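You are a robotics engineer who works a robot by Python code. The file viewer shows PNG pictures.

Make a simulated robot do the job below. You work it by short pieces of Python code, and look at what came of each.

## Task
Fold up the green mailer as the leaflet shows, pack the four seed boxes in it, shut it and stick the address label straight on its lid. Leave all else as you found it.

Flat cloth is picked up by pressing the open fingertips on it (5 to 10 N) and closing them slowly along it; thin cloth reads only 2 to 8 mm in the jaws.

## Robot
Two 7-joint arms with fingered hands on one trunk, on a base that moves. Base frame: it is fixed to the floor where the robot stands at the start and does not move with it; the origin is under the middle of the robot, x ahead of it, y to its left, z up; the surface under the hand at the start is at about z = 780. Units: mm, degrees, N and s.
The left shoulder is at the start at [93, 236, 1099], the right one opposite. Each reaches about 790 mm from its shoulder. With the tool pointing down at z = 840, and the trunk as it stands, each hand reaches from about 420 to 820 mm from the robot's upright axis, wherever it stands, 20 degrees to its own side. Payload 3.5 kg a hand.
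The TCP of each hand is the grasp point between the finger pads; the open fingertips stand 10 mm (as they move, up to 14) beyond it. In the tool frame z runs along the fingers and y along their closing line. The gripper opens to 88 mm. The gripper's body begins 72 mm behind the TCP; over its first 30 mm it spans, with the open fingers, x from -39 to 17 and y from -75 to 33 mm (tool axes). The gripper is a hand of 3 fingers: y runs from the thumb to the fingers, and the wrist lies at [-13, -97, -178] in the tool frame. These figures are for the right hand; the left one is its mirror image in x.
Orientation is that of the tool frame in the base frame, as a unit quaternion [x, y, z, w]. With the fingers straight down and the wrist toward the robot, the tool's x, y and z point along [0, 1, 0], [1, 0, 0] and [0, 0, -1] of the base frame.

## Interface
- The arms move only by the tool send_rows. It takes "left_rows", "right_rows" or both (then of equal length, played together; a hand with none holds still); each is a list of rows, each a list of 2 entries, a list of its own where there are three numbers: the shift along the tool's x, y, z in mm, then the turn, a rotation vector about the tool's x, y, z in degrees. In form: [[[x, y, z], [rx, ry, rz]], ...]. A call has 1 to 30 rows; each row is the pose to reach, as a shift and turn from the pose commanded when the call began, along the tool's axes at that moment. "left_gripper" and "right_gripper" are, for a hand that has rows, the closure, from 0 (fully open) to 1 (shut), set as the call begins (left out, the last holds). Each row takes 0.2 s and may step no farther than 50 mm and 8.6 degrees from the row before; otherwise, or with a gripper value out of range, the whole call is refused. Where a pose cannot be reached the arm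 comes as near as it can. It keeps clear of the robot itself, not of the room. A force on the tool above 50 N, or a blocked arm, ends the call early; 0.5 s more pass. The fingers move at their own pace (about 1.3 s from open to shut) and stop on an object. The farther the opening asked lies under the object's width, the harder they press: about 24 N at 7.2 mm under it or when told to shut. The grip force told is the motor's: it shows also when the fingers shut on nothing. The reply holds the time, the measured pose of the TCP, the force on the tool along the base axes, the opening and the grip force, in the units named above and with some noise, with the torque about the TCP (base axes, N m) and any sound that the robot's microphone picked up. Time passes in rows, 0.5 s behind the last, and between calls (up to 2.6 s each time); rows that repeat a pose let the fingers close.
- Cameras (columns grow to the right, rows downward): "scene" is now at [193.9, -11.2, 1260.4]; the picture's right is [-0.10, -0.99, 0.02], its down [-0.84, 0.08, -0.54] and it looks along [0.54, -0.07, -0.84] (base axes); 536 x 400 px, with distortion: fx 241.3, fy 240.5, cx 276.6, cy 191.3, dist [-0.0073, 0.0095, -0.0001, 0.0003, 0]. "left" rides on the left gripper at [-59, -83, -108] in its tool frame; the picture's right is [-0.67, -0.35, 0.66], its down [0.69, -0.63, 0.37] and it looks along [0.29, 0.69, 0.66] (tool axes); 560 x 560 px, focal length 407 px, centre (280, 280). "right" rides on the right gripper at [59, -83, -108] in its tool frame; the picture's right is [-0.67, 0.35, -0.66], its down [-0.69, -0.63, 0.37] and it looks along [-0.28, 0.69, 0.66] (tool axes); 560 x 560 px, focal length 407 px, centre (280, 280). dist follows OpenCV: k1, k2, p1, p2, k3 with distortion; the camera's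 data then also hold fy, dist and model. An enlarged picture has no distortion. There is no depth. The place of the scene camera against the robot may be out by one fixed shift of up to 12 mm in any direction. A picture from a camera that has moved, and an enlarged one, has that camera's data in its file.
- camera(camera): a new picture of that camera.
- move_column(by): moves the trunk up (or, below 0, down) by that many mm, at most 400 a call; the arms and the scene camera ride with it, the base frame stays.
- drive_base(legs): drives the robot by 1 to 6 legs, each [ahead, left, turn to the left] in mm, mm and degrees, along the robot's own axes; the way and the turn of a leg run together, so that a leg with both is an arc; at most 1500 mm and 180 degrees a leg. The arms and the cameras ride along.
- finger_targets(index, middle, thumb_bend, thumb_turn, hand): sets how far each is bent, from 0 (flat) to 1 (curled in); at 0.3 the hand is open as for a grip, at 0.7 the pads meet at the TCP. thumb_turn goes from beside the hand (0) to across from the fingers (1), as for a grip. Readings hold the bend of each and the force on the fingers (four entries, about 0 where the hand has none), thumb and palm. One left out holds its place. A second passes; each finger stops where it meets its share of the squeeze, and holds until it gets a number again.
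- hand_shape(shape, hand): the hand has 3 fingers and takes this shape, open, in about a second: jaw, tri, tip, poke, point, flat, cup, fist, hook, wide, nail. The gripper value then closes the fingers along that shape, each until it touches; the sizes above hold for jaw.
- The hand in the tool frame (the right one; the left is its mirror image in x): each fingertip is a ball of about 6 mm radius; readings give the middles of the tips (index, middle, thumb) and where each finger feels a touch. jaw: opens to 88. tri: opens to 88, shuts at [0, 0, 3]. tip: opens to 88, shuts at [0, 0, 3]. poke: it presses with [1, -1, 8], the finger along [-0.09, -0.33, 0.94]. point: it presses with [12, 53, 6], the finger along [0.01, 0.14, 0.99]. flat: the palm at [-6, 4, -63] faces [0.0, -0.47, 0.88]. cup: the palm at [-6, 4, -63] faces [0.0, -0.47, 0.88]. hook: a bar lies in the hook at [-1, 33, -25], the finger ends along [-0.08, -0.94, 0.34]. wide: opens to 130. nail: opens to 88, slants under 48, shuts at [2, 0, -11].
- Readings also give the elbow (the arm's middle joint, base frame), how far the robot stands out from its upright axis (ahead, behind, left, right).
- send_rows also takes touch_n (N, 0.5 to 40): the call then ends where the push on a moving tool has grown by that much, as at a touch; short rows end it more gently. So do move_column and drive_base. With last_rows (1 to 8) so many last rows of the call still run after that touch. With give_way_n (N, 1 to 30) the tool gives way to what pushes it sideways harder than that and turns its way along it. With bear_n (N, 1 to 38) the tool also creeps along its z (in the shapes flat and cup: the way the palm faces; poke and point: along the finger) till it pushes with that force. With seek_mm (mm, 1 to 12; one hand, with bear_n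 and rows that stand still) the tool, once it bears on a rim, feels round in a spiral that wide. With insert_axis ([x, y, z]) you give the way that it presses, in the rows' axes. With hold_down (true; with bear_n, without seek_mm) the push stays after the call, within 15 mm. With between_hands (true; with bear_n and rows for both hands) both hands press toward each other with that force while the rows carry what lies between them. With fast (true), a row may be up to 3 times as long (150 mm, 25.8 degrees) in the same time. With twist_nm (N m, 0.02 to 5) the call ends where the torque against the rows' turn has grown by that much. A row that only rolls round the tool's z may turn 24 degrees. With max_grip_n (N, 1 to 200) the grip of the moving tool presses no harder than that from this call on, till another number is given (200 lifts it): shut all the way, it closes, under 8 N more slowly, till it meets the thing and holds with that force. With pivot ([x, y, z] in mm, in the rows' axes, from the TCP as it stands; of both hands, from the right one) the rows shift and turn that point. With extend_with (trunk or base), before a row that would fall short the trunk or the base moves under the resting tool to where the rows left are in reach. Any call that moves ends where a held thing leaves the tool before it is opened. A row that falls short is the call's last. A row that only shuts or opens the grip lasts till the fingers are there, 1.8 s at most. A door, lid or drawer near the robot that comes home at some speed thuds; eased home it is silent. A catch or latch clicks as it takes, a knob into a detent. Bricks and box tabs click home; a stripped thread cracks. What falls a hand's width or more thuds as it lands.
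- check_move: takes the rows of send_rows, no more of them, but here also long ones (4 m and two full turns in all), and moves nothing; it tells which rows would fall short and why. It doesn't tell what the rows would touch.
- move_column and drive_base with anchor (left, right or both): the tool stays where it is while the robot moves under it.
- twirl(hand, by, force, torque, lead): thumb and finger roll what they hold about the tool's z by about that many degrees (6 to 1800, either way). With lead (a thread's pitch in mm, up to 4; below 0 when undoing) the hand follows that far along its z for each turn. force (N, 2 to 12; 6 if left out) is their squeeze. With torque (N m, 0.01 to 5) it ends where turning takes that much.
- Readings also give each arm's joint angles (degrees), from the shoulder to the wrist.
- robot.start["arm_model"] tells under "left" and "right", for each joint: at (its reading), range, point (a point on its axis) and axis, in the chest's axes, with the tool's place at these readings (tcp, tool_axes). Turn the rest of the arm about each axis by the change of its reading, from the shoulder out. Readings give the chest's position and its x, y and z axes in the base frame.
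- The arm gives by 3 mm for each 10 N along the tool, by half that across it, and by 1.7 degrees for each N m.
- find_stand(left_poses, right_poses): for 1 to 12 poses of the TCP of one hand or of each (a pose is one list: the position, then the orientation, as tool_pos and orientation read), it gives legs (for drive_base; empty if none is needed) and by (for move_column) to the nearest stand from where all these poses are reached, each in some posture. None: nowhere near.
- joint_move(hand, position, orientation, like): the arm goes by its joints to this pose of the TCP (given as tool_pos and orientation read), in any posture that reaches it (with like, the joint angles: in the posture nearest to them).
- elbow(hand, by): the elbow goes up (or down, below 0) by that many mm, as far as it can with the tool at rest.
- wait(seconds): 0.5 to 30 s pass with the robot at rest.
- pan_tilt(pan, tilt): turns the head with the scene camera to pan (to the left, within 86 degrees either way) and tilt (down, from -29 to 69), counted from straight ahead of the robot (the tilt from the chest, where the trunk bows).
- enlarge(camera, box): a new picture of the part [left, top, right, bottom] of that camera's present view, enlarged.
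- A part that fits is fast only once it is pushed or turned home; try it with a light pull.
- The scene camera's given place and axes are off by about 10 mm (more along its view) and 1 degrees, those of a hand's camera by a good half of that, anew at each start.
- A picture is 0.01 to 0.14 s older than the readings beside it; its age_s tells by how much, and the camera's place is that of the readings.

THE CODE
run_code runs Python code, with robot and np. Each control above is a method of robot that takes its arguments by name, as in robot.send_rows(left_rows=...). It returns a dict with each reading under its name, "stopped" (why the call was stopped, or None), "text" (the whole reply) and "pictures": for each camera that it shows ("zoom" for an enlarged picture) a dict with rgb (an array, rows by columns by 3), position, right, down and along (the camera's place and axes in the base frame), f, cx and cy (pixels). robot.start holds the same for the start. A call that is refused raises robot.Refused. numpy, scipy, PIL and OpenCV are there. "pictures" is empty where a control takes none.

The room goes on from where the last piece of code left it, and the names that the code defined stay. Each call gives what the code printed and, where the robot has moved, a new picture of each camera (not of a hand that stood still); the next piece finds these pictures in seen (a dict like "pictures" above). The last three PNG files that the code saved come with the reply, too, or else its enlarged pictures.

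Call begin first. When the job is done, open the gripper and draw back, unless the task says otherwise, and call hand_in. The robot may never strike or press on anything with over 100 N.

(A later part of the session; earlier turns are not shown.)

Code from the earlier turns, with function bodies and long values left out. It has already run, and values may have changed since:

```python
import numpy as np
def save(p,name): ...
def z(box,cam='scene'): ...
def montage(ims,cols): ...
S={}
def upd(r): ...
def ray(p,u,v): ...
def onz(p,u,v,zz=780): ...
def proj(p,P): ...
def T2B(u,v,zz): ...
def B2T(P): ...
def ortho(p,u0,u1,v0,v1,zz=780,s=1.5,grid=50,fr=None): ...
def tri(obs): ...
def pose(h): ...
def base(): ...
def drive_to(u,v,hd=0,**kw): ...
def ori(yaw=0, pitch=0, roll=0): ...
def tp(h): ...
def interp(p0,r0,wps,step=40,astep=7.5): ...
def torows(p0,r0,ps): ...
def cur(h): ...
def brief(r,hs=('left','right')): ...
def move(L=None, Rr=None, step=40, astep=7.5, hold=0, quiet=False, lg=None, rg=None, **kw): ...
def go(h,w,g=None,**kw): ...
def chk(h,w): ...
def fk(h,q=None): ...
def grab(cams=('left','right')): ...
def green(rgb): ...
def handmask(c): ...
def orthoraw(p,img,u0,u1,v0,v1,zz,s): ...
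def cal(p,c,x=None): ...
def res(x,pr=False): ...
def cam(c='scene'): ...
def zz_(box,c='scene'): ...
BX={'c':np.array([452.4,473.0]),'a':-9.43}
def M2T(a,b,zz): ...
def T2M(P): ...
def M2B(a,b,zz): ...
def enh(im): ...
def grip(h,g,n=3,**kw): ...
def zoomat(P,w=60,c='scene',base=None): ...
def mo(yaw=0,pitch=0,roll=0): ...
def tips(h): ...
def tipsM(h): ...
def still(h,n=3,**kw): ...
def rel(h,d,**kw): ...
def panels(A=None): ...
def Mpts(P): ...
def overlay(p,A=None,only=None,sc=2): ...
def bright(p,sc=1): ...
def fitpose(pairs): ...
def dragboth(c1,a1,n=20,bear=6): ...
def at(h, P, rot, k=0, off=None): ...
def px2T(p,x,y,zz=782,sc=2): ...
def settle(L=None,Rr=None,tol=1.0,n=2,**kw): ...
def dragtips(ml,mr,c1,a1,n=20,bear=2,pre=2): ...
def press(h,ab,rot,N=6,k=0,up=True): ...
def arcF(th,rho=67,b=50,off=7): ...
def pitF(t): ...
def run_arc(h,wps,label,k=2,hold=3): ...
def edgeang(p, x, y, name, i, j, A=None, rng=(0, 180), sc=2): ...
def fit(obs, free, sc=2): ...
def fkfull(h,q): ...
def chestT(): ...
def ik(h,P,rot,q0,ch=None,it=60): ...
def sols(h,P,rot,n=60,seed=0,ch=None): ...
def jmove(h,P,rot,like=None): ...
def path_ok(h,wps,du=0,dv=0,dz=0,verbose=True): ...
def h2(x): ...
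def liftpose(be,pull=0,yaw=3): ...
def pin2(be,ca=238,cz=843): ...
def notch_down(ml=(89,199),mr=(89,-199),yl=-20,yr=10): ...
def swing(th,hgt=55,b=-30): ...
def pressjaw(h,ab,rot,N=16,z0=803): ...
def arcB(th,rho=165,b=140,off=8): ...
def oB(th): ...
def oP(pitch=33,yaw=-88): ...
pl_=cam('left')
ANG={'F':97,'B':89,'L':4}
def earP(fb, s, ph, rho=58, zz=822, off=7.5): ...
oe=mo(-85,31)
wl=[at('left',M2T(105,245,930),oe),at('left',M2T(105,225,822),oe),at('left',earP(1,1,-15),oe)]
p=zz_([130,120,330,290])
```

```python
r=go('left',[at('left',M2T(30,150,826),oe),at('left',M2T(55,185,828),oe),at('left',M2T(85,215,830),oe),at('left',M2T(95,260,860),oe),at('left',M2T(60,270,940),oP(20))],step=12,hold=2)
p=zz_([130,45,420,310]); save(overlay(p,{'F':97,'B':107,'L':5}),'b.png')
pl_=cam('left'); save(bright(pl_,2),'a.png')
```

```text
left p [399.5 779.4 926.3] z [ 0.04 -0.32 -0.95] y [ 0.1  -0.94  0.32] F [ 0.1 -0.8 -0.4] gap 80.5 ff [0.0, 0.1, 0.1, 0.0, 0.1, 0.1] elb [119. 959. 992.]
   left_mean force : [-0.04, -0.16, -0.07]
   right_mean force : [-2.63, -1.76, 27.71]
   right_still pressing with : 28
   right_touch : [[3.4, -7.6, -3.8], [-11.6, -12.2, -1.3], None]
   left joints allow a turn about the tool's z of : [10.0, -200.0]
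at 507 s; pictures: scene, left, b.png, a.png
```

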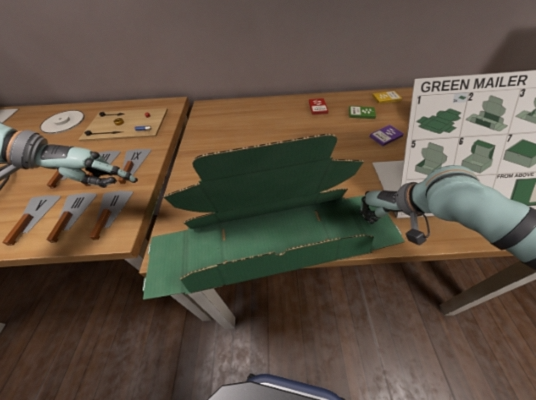

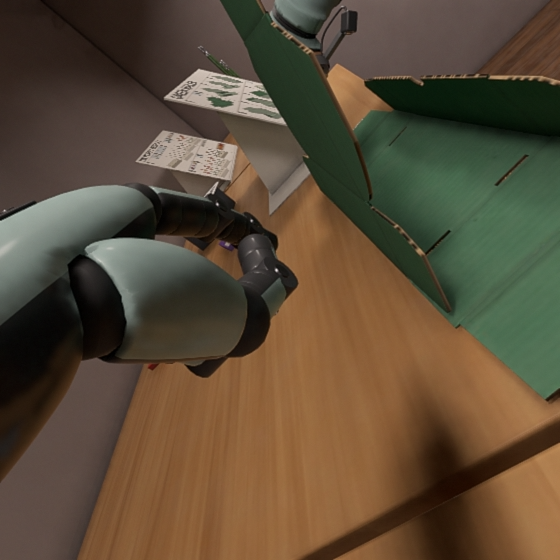

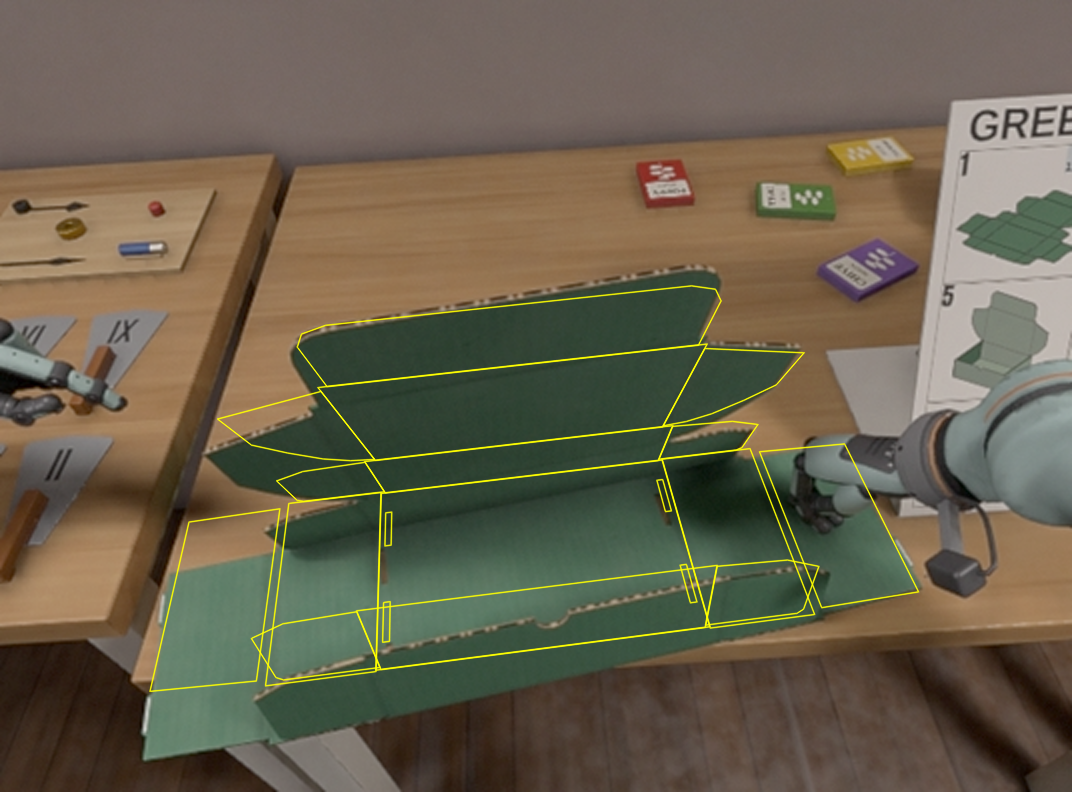

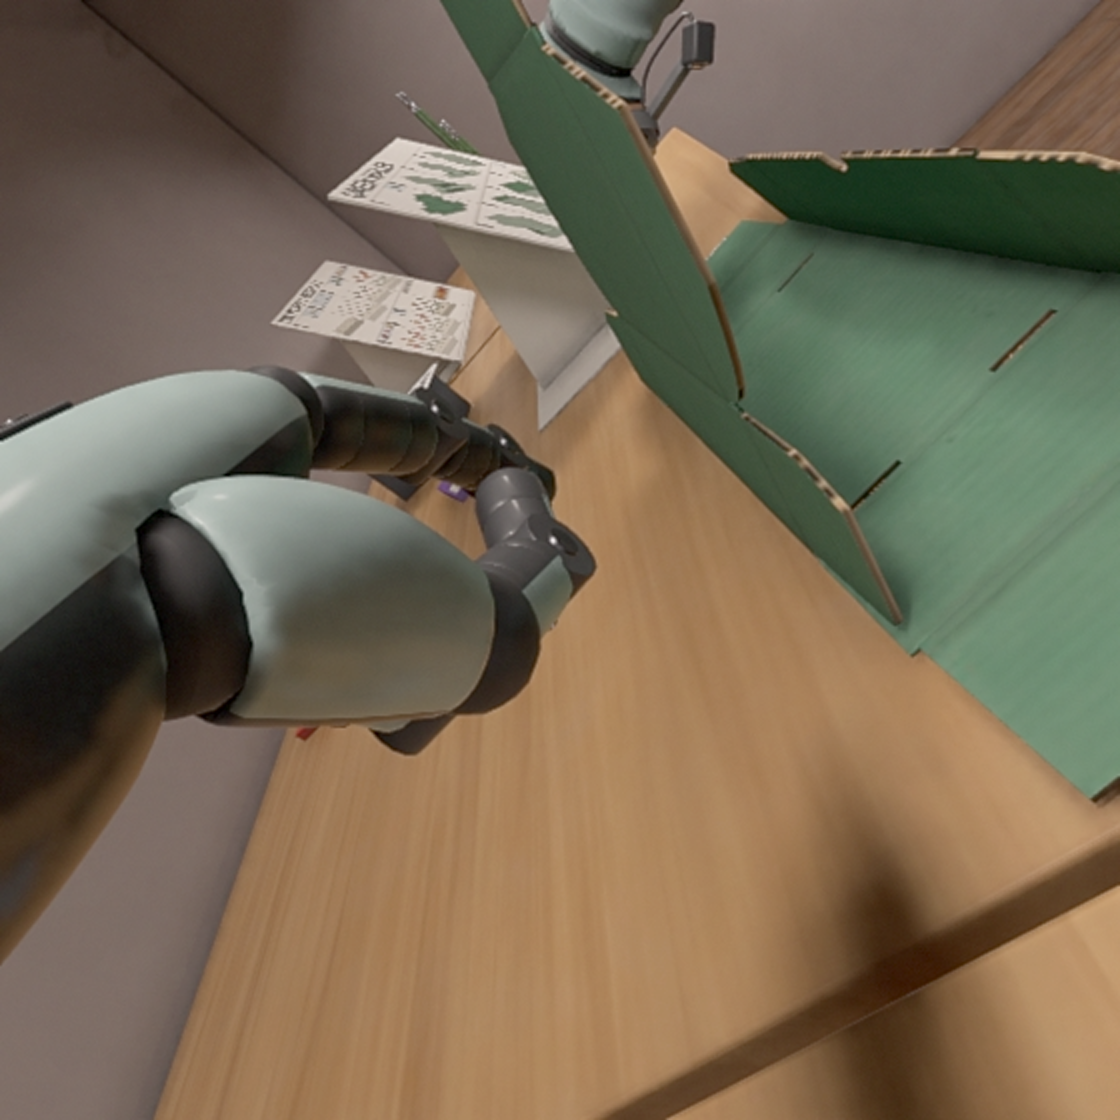

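```python
ANG={'F':97,'B':105,'L':4,'BEl':9}; BX['a']=9.5; BX['c']=np.array([337.,467.])
fit([(p,'Il',1,142,760),(p,'Il',2,169,573),(p,'Ir',1,921,590),(p,'F',2,374,658),(p,'Wr',5,803,346),(p,'Wl',5,205,454),(pl_,'Il',2,1093,801),(pl_,'BEl',3,846,508),(pl_,'BEl',5,742,412),(pl_,'Wl',5,623,104),(pl_,'F',2,977,154)],['u','v','a','F','B','L','BEl'])
wl=[at('left',arcB(125,160,230,-8),oP(20)),at('left',arcB(125,160,155,-8),oP(20))]+[at('left',arcB(t,160,155,-8),oP(20)) for t in (118,112,106,100,95,90,86,83,80)]
r=go('left',wl[:2],step=25,quiet=True)
r=run_arc('left',wl[2:],80,0)
pr,rr=tp('right')
r=go('right',[(pr+[0,0,20],rr),(pr+[-10,0,115],rr),(M2T(0,-120,900),mo(25,0)),(M2T(15,-20,890),mo(15,0)),(M2T(22,-20,830),mo(15,0))],quiet=True,step=25)
grip('right',0.8,3,max_grip_n=24); grip('right',1.0,4)
pressjaw('right',(28,-20),mo(15,0),N=14)
r=go('left',[at('left',arcB(t,160,155,-8),oP(20)) for t in (88,93,98)]+[at('left',arcB(100,160,250,-8),oP(20))],step=25,quiet=True)
ANG['B']=89
pl_=cam('left'); save(overlay(pl_),'a.png'); save(overlay(cam('right')),'b.png')
```

```text
{'u': np.float64(333.1), 'v': np.float64(464.6), 'a': np.float64(9.4), 'F': np.float64(100.0), 'B': np.float64(106.7), 'L': np.float64(0.1), 'BEl': np.float64(2.6)} res [ 1.7 -0.4  1.1 -0.1  1.9 -0.4 -4.6 -2.5 -1.2 -0.4  0.1 -1.3  0.4  0.6
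 -0.3 -0.5 -0.6 -1.1  0.3 -1.  -1.2 -2.2]
80 [ 98.6 158.7 937.1] [-0.4  -0.1   0.43] [0.4, 0.1, 0.1, 0.0, 0.0, 0.0] [[-5.2, 52.2, 0.6], None, None]
press right [ 27.2 -19.8 787.8] [3.87, -0.33, 12.75]
at 531 s; pictures: scene, right, left, a.png, b.png
```

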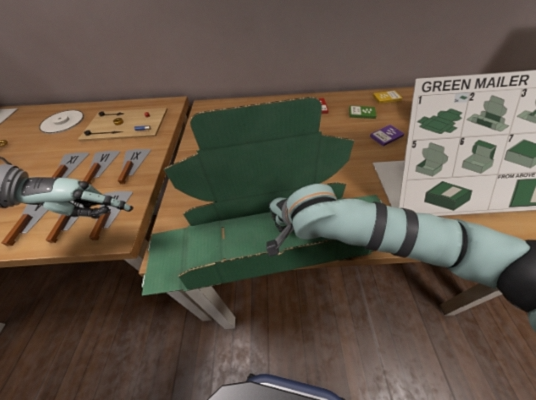

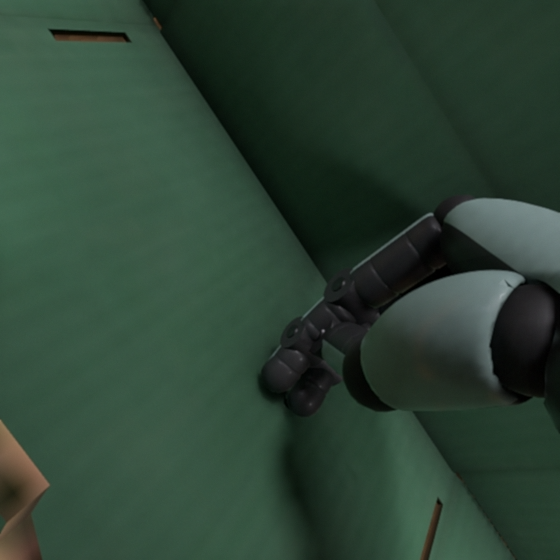

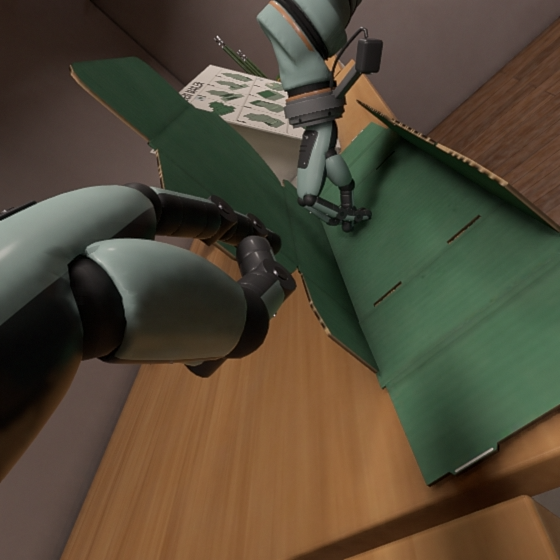

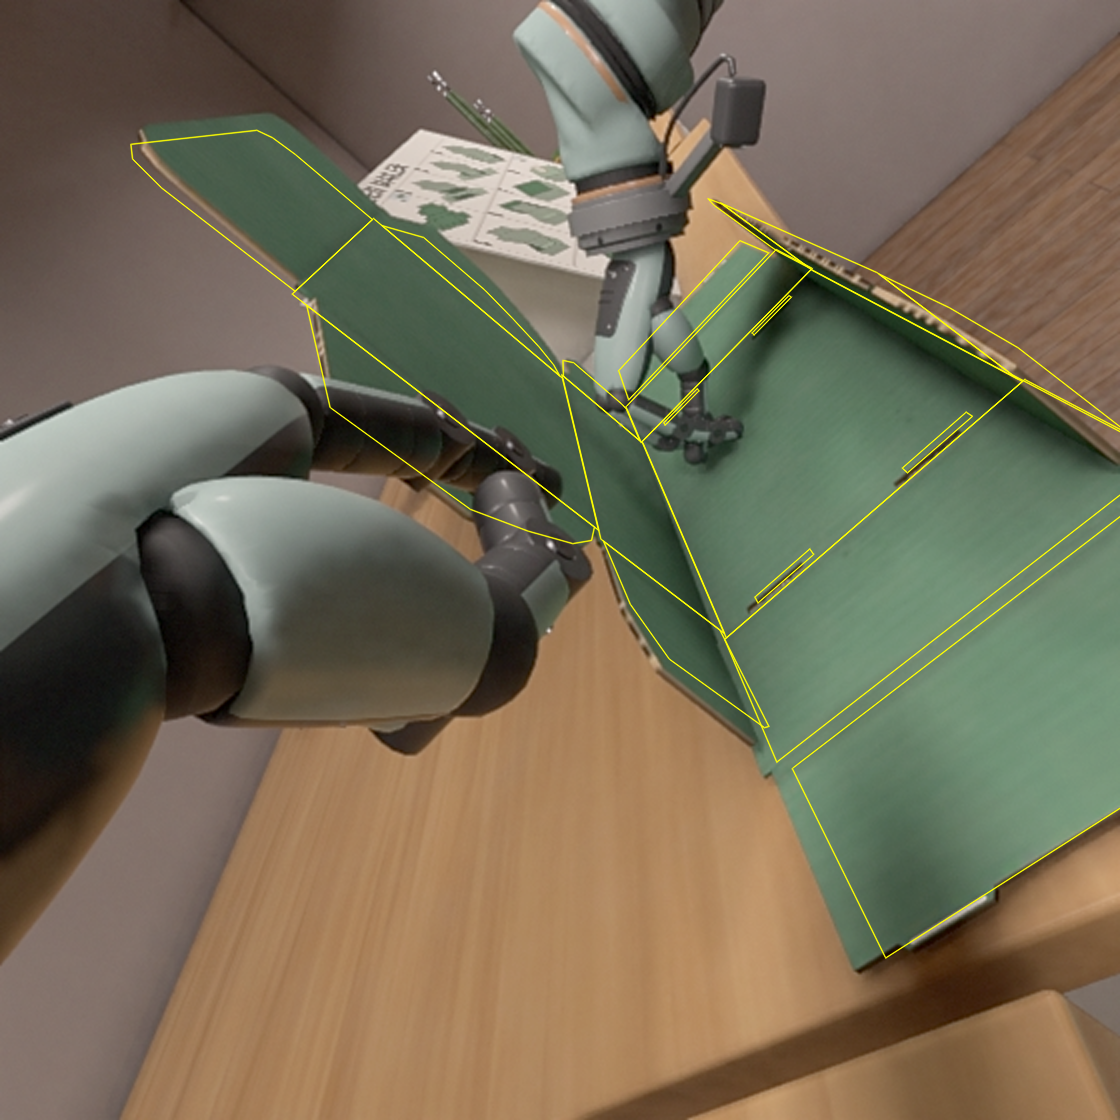

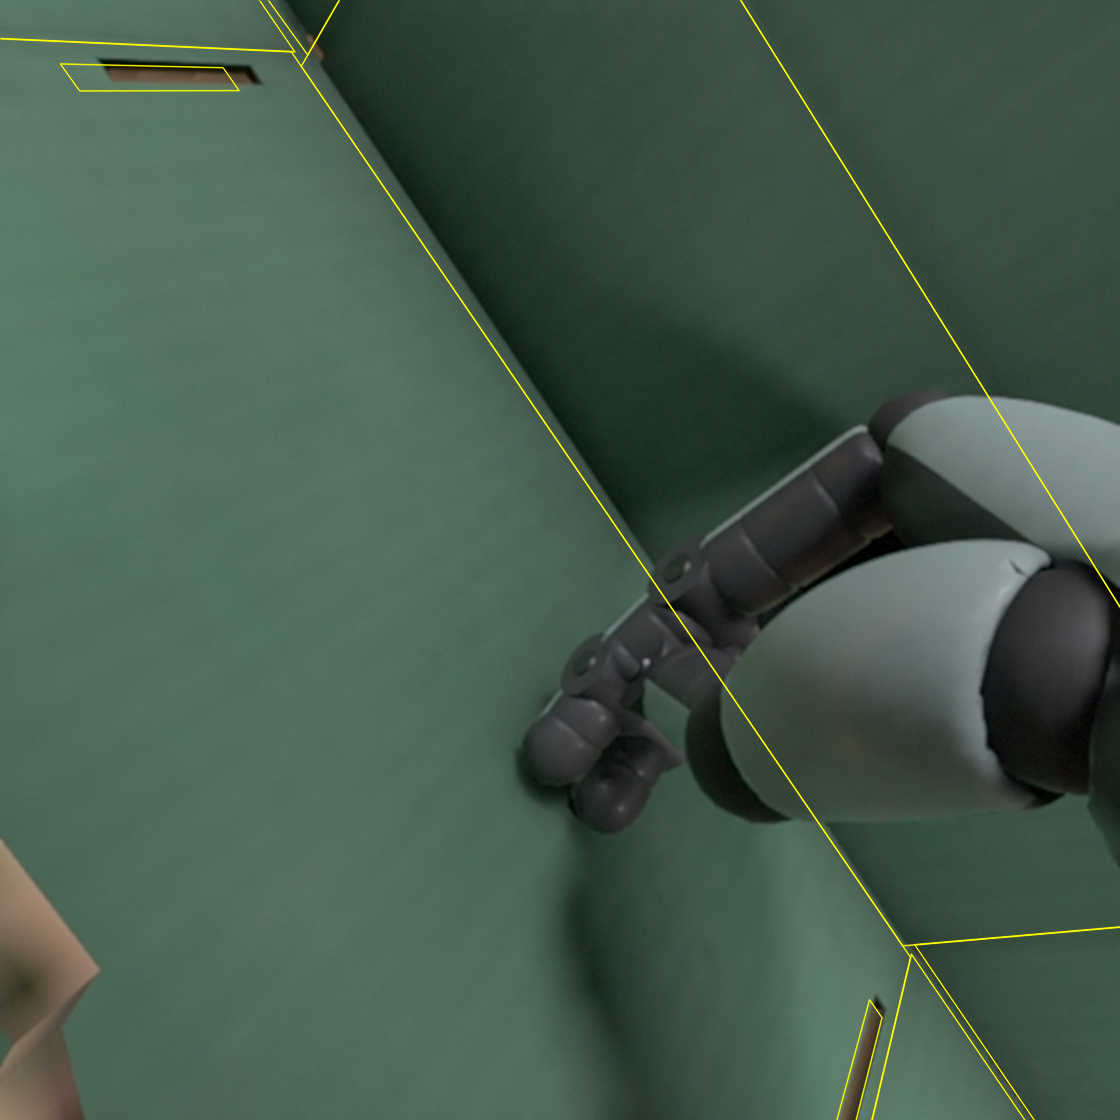

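```python
pr_=cam('right')
fit([(pl_,'Il',2,858,970),(pl_,'Sl',2,765,776),(pr_,'slotl1',1,262,84),(pr_,'slotl1',3,98,59),(pr_,'slotr1',1,876,995),(pl_,'BEl',3,661,672),(pl_,'BEl',5,598,541),(pl_,'L',2,302,286),(pl_,'FEl',4,1015,368)],['u','v','a','B','L','BEl'])
oe=mo(-85,9)
wl=[at('left',M2T(110,245,900),oe),at('left',M2T(110,215,800),oe),at('left',earP(1,1,-18,60,791),oe)]
path_ok('left',wl+[at('left',earP(1,1,t,60,791),oe) for t in (45,90,135)])
r=go('left',wl,step=20,quiet=True); settle(L=wl[-1]); print(tipsM('left'))
def run_lim(h,wps,label,k=0,lim=6,hold=3):
    r=go(h,wps,hold=hold,quiet=True,touch_n=lim); print(label,tipsM(h)[k],B2T(S[h+'_mean force']).round(2),S[h+'_finger forces'],r.get(h+'_touch'))
    for kk in r:
        if 'reach' in kk or 'sound' in kk or 'heard' in kk: print('   ',kk,r[kk])
    return r
for phs in ([-8,0,8,15],[22,30]):
    r=run_lim('left',[at('left',earP(1,1,t,60,791),oe) for t in phs],phs[-1])
    if r['stopped']: break
p=zz_([130,120,330,290]); save(overlay(p,{**ANG,'BEl':30}),'b.png')
```

```text
{'u': np.float64(334.7), 'v': np.float64(467.9), 'a': np.float64(7.8), 'B': np.float64(92.1), 'L': np.float64(-0.8), 'BEl': np.float64(2.0)} res [ -0.5   4.6  -2.2  -0.2  -2.8   0.   -7.3  -3.4  -5.9   1.7  -0.9  -1.1
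   1.5   1.5  -1.5  -1.2 -38.7 -20.1]
True [ 14.  74.  12.  93. 141. -93. -31.] margin 23.0 elb [120. 962. 997.]
True [ 15.  62.   4.  91. 127. -87. -38.] margin 37.0 elb [120. 934. 934.]
True [ 18.  59.  -0.  95. 120. -83. -34.] margin 44.0 elb [128. 922. 922.]
True [  6.  60.   4. 110. 116. -77. -29.] margin 34.0 elb [ 82. 942. 922.]
True [  8.  58.  -1. 117. 108. -74. -22.] margin 27.0 elb [ 87. 935. 914.]
True [ 17.  56.  -9. 115. 102. -73. -15.] margin 29.0 elb [122. 912. 903.]
[[105.6 173.2 791.5]
 [120.7 238.6 828.7]
 [100.7 201.7 808.1]]
15 [ 68.1 176.1 789.2] [ 0.91  0.01 -0.09] [1.0, 0.1, 0.0, 0.1, 0.1, 0.0] [[-15.6, 52.7, -0.7], None, None]
30 [ 57.7 174.7 791.2] [ 1.37  1.32 -0.52] [2.0, 0.0, 0.1, 0.0, 0.0, 0.0] [[-15.1, 55.0, 3.7], None, None]
at 540 s; pictures: scene, left, b.png
```

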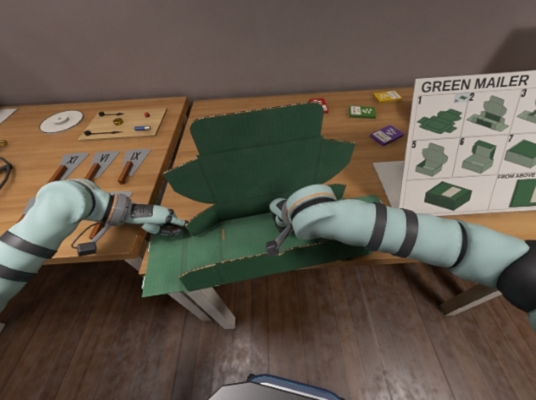

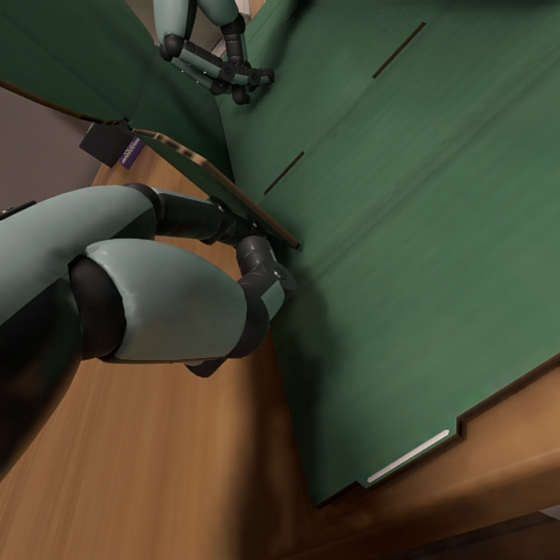

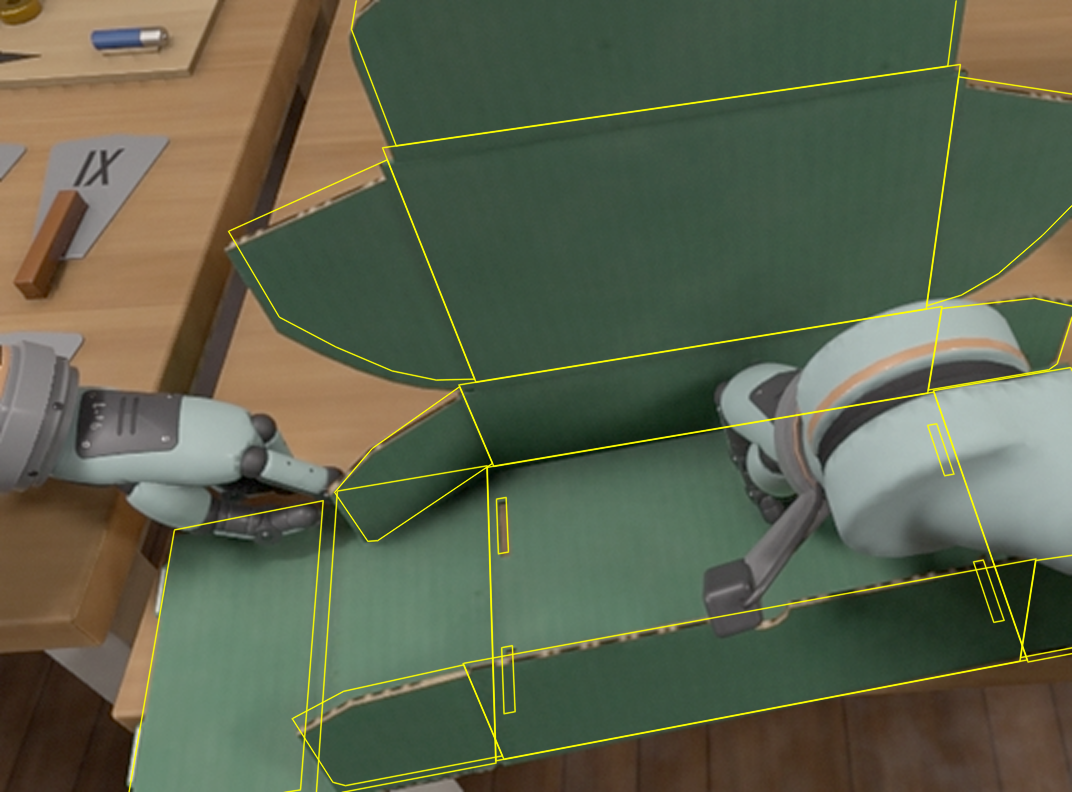

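```python
for phs in ([38,46,54,62],[70,78,86,94],[102,110,118],[124,130]):
    r=run_lim('left',[at('left',earP(1,1,t,60,791),oe) for t in phs],phs[-1])
    if r['stopped']: break
p=zz_([150,130,310,260]); save(overlay(p,{**ANG,'BEl':130}),'b.png')
pl_=cam('left'); save(overlay(pl_,{**ANG,'BEl':130}),'a.png')
```

```text
62 [ 24.2 150.3 793.6] [0.73 1.25 0.17] [0.4, 0.1, 0.0, 0.1, 0.0, 0.1] [[-16.0, 57.8, 3.9], None, None]
94 [ 18.8 121.9 791. ] [-0.2   0.83  0.37] [0.4, 0.0, 0.0, 0.0, 0.0, 0.0] [[-9.0, 59.6, 2.1], None, None]
118 [ 21.1  95.8 787. ] [-0.57  1.09  0.65] [1.0, 0.0, 0.0, 0.1, 0.0, 0.0] [[-9.9, 55.2, 2.8], None, None]
130 [ 26.7  86.4 790.5] [-0.37  0.84 -0.54] [1.0, 0.0, 0.0, 0.0, 0.0, 0.1] [[-8.7, 58.9, 4.5], None, None]
at 548 s; pictures: scene, left, b.png, a.png
```

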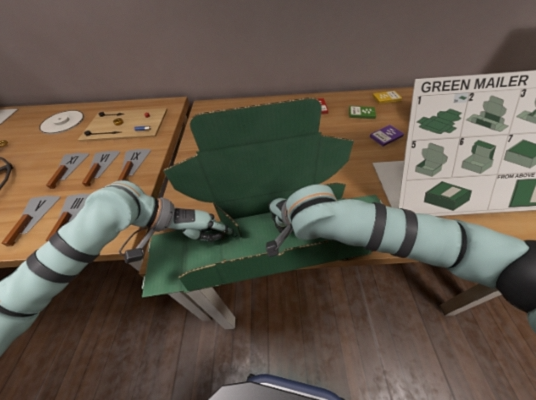

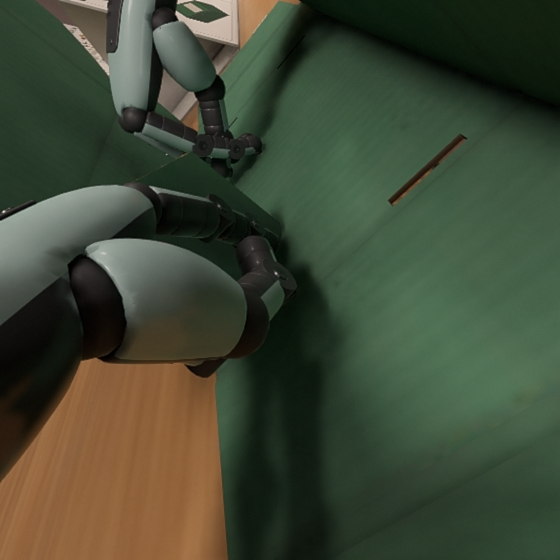

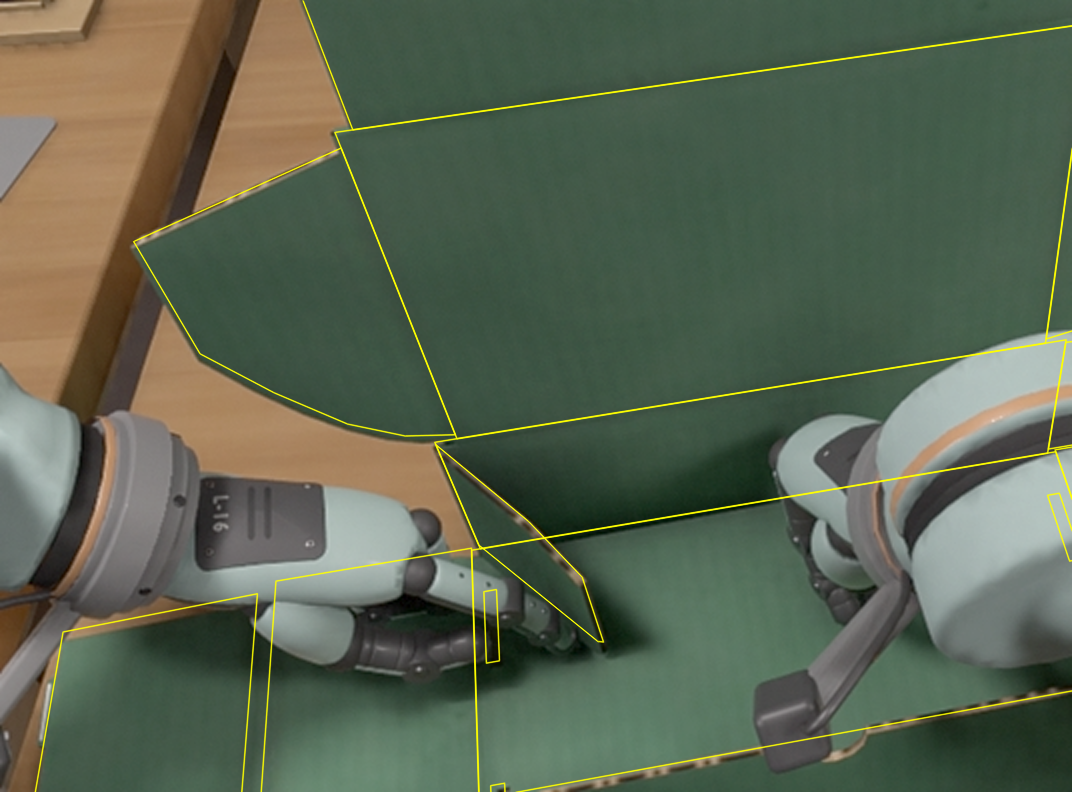

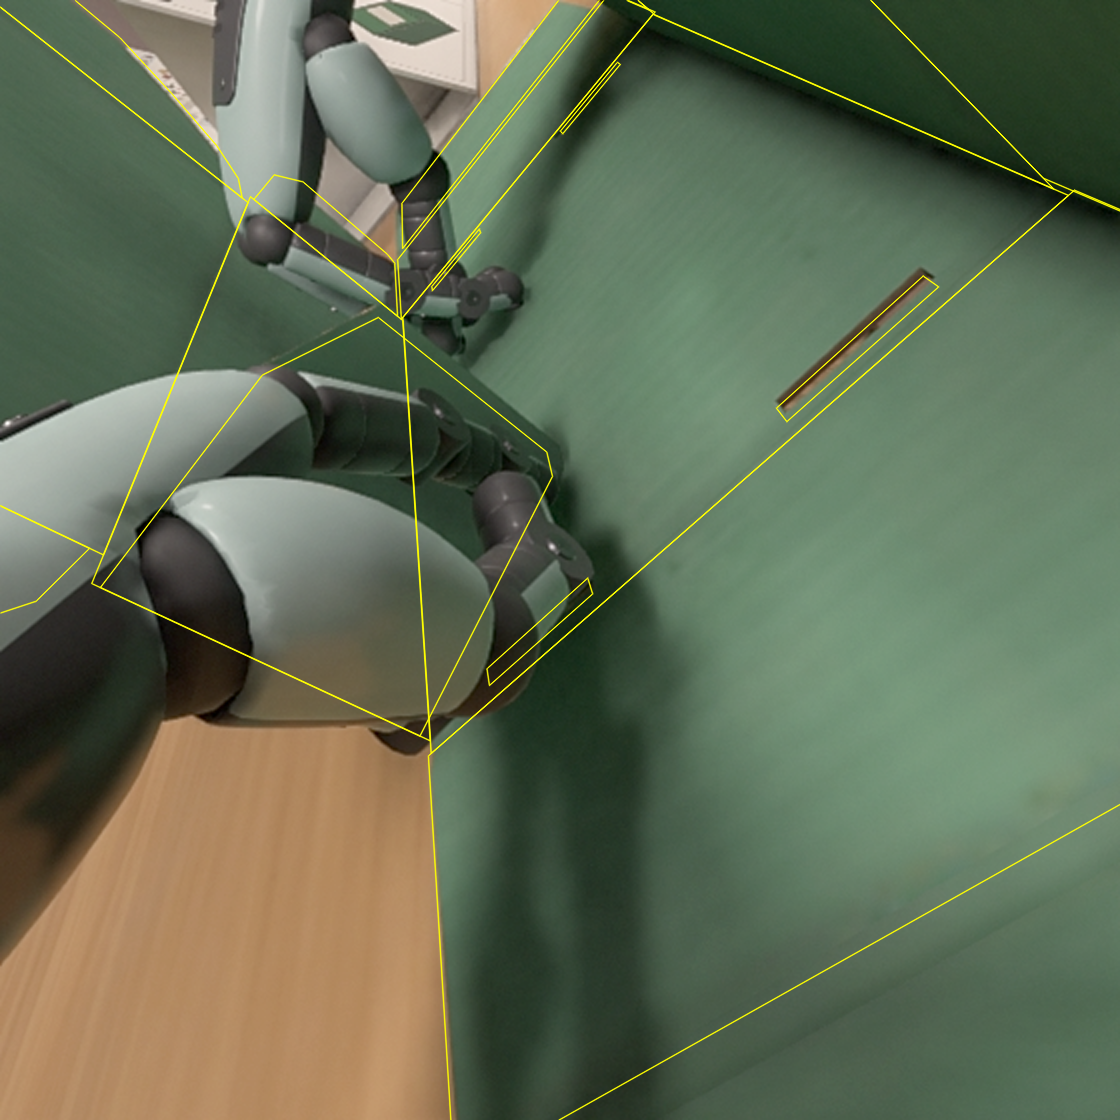

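```python
r=go('left',[at('left',earP(1,1,t,60,792),oe) for t in (122,114,106,98,90,82,74,66)]+[at('left',M2T(20,200,800),oe),at('left',M2T(10,230,900),oe)],quiet=True,step=25)
p=zz_([150,130,310,260]); save(overlay(p,{**ANG,'BEl':90}),'b.png')
pl_=cam('left'); save(overlay(pl_,{**ANG,'BEl':90}),'a.png')
```

```text
at 551 s; pictures: scene, left, b.png, a.png
```

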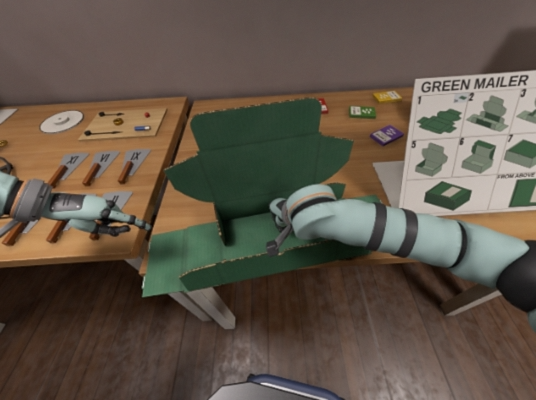

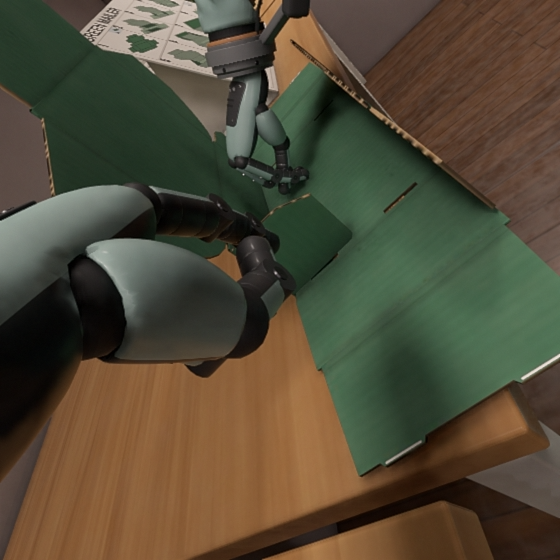

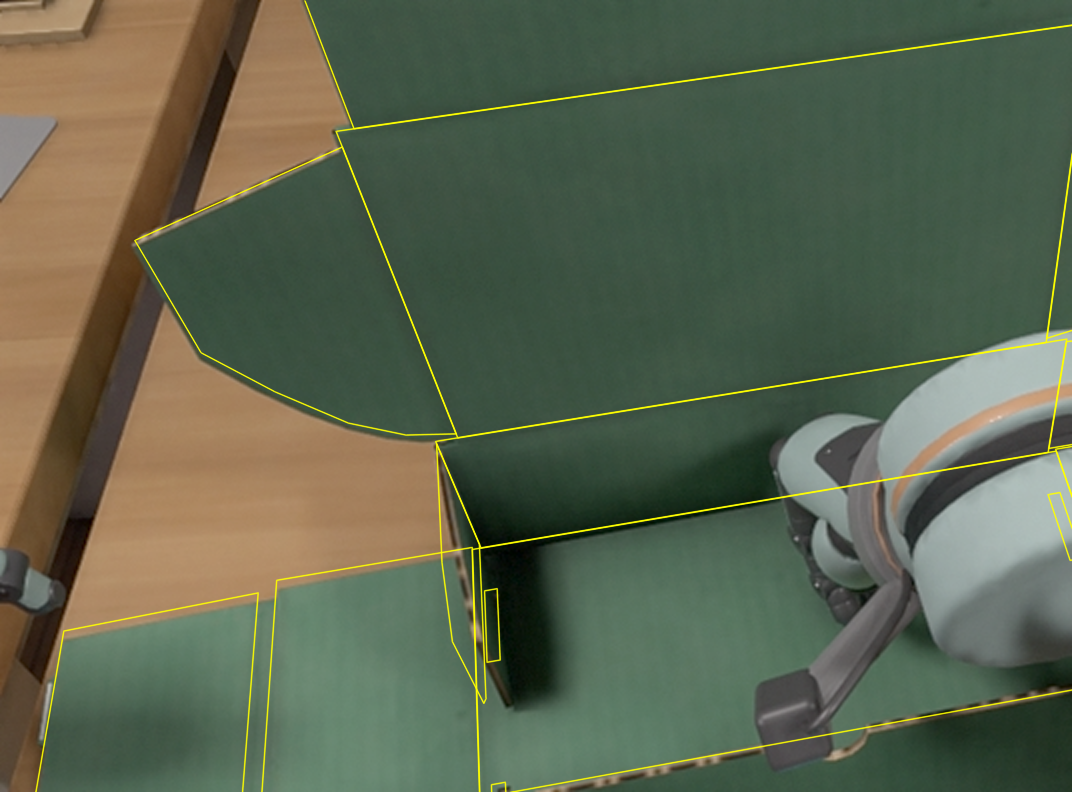

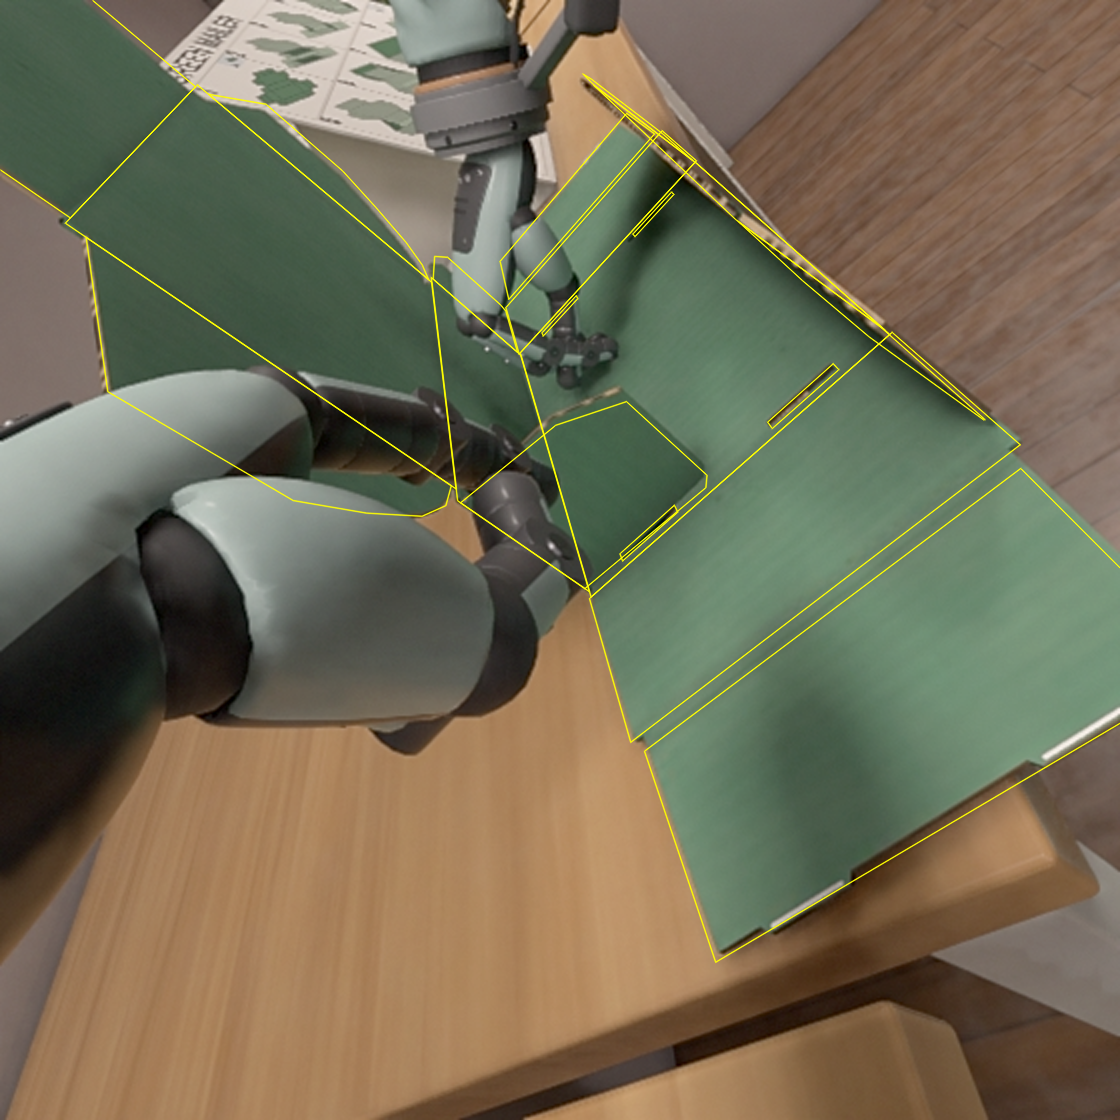

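```python
ANG.update(BEl=98)
fit([(pl_,'Sl',1,1016,440),(pl_,'Sl',2,634,745),(pl_,'slotl0',3,836,368),(pr_,'slotl1',1,262,84),(pr_,'slotl1',3,98,59),(pr_,'slotr1',1,876,995)][:2]+[(pr_,'slotl1',1,262,84),(pr_,'slotl1',3,98,59),(pr_,'slotr1',1,876,995)],['u','v','a'])
o0=mo(-85,0)
wl=[at('left',M2T(-45,100,900),o0),at('left',M2T(-45,100,848),o0),at('left',M2T(-72.5,100,848),o0)]
w2=[at('left',M2T(-115,245,880),oe),at('left',earP(-1,1,-18,60,791),oe)]+[at('left',earP(-1,1,t,60,791),oe) for t in (45,90,125)]
path_ok('left',wl+w2); chk('left',wl+w2)
```

```text
{'u': np.float64(336.8), 'v': np.float64(466.7), 'a': np.float64(8.3)} res [-0.8  0.6 -2.5 -2.3  0.8  2.4 -2.1  0.2 -3.  -1.7]
True [ 21.  89.  -7. 138. 112. -65.   8.] margin 6.0 elb [ 138.  966. 1069.]
True [ 18.  82. -14. 137. 101. -63.   6.] margin 7.0 elb [ 133.  964. 1030.]
True [ 15.  83. -12. 143.  97. -61.  10.] margin 1.0 elb [ 125.  968. 1035.]
True [-46.  62.  46. 139. 134. -71. -38.] margin 5.0 elb [ -89.  988. 1040.]
True [-26.  68.  10. 137. 104. -52. -31.] margin 7.0 elb [-15. 988. 996.]
True [-11.  72.   3. 127. 111. -54. -32.] margin 17.0 elb [ 40. 982. 989.]
True [  4.  72.  -9. 124. 105. -54. -24.] margin 20.0 elb [ 86. 967. 976.]
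True [ 11.  70. -16. 127.  97. -54. -14.] margin 17.0 elb [108. 953. 962.]
every row is in reach
left fingertips at the last pose, as now bent (base frame): [[480.0, 409.0, 790.0], [508.0, 470.0, 828.0], [481.0, 439.0, 807.0]]
at 551 s; pictures: scene
```

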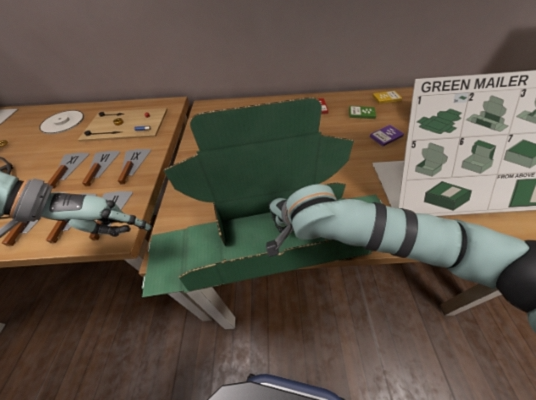

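```python
r=upd(robot.drive_base(legs=[[-45,-11,12]],anchor='both')); print(base(),r['stopped'])
r=still('right',4,bear_n=14,hold_down=True); upd(robot.pan_tilt(pan=0,tilt=42))
path_ok('left',wl+w2)
r=go('left',wl[:2],step=25,quiet=True); settle(L=wl[1])
r=run_lim('left',[at('left',M2T(a_,100,848),o0) for a_ in (-52,-58,-64,-69,-73)],'wall')
r=go('left',[at('left',M2T(-60,100,850),o0),at('left',M2T(-60,105,895),o0),at('left',M2T(-80,240,895),oe)],step=25,quiet=True)
p=zz_([150,120,350,270]); save(overlay(p,{**ANG,'F':89}),'b.png')
pl_=cam('left'); save(overlay(pl_,{**ANG,'F':89}),'a.png')
```

```text
(array([-177.66398517,  472.09374956]), np.float64(-2.299999999999997)) None
right p [363.3 450.2 786.4] z [ 0.01 -0.   -1.  ] y [0.91 0.42 0.01] F [ 2.1 -1.8 14.4] gap 0.2 ff [15.2, 1.2, 0.0, 0.0, 0.1, 0.1] elb [172. 134. 971.]
   left_mean force : [0.18, -0.39, -0.05]
   right_mean force : [1.41, -2.31, 14.04]
   right_still pressing with : 14
   right_touch : [[3.2, -6.9, 2.7], [-12.4, -11.5, 4.1], None]
   right joints allow a turn about the tool's z of : [70.0, -130.0]
True [ 54.  64. -31. 119. 114. -84.   8.] margin 25.0 elb [ 107.  935. 1001.]
True [ 48.  60. -32. 118. 107. -81.   3.] margin 26.0 elb [ 94. 931. 968.]
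True [ 45.  62. -32. 124. 105. -80.   7.] margin 20.0 elb [ 83. 940. 969.]
True [ -4.  84.  10. 127. 134. -65. -35.] margin 17.0 elb [ -75. 1014. 1045.]
True [ 20.  73. -25. 124. 109. -54. -28.] margin 20.0 elb [-16. 991. 981.]
True [ 31.  67. -29. 111. 115. -61. -31.] margin 33.0 elb [ 27. 970. 964.]
True [ 39.  61. -34. 106. 111. -63. -26.] margin 38.0 elb [ 62. 944. 950.]
True [ 43.  58. -38. 108. 104. -62. -19.] margin 36.0 elb [ 79. 928. 942.]
wall [-73.5  97.6 848.4] [0.47 0.51 0.17] [0.5, 0.0, 0.0, 0.0, 0.0, 0.1] [[-16.8, 50.7, -4.7], None, None]
at 563 s; pictures: scene, left, b.png, a.png
```

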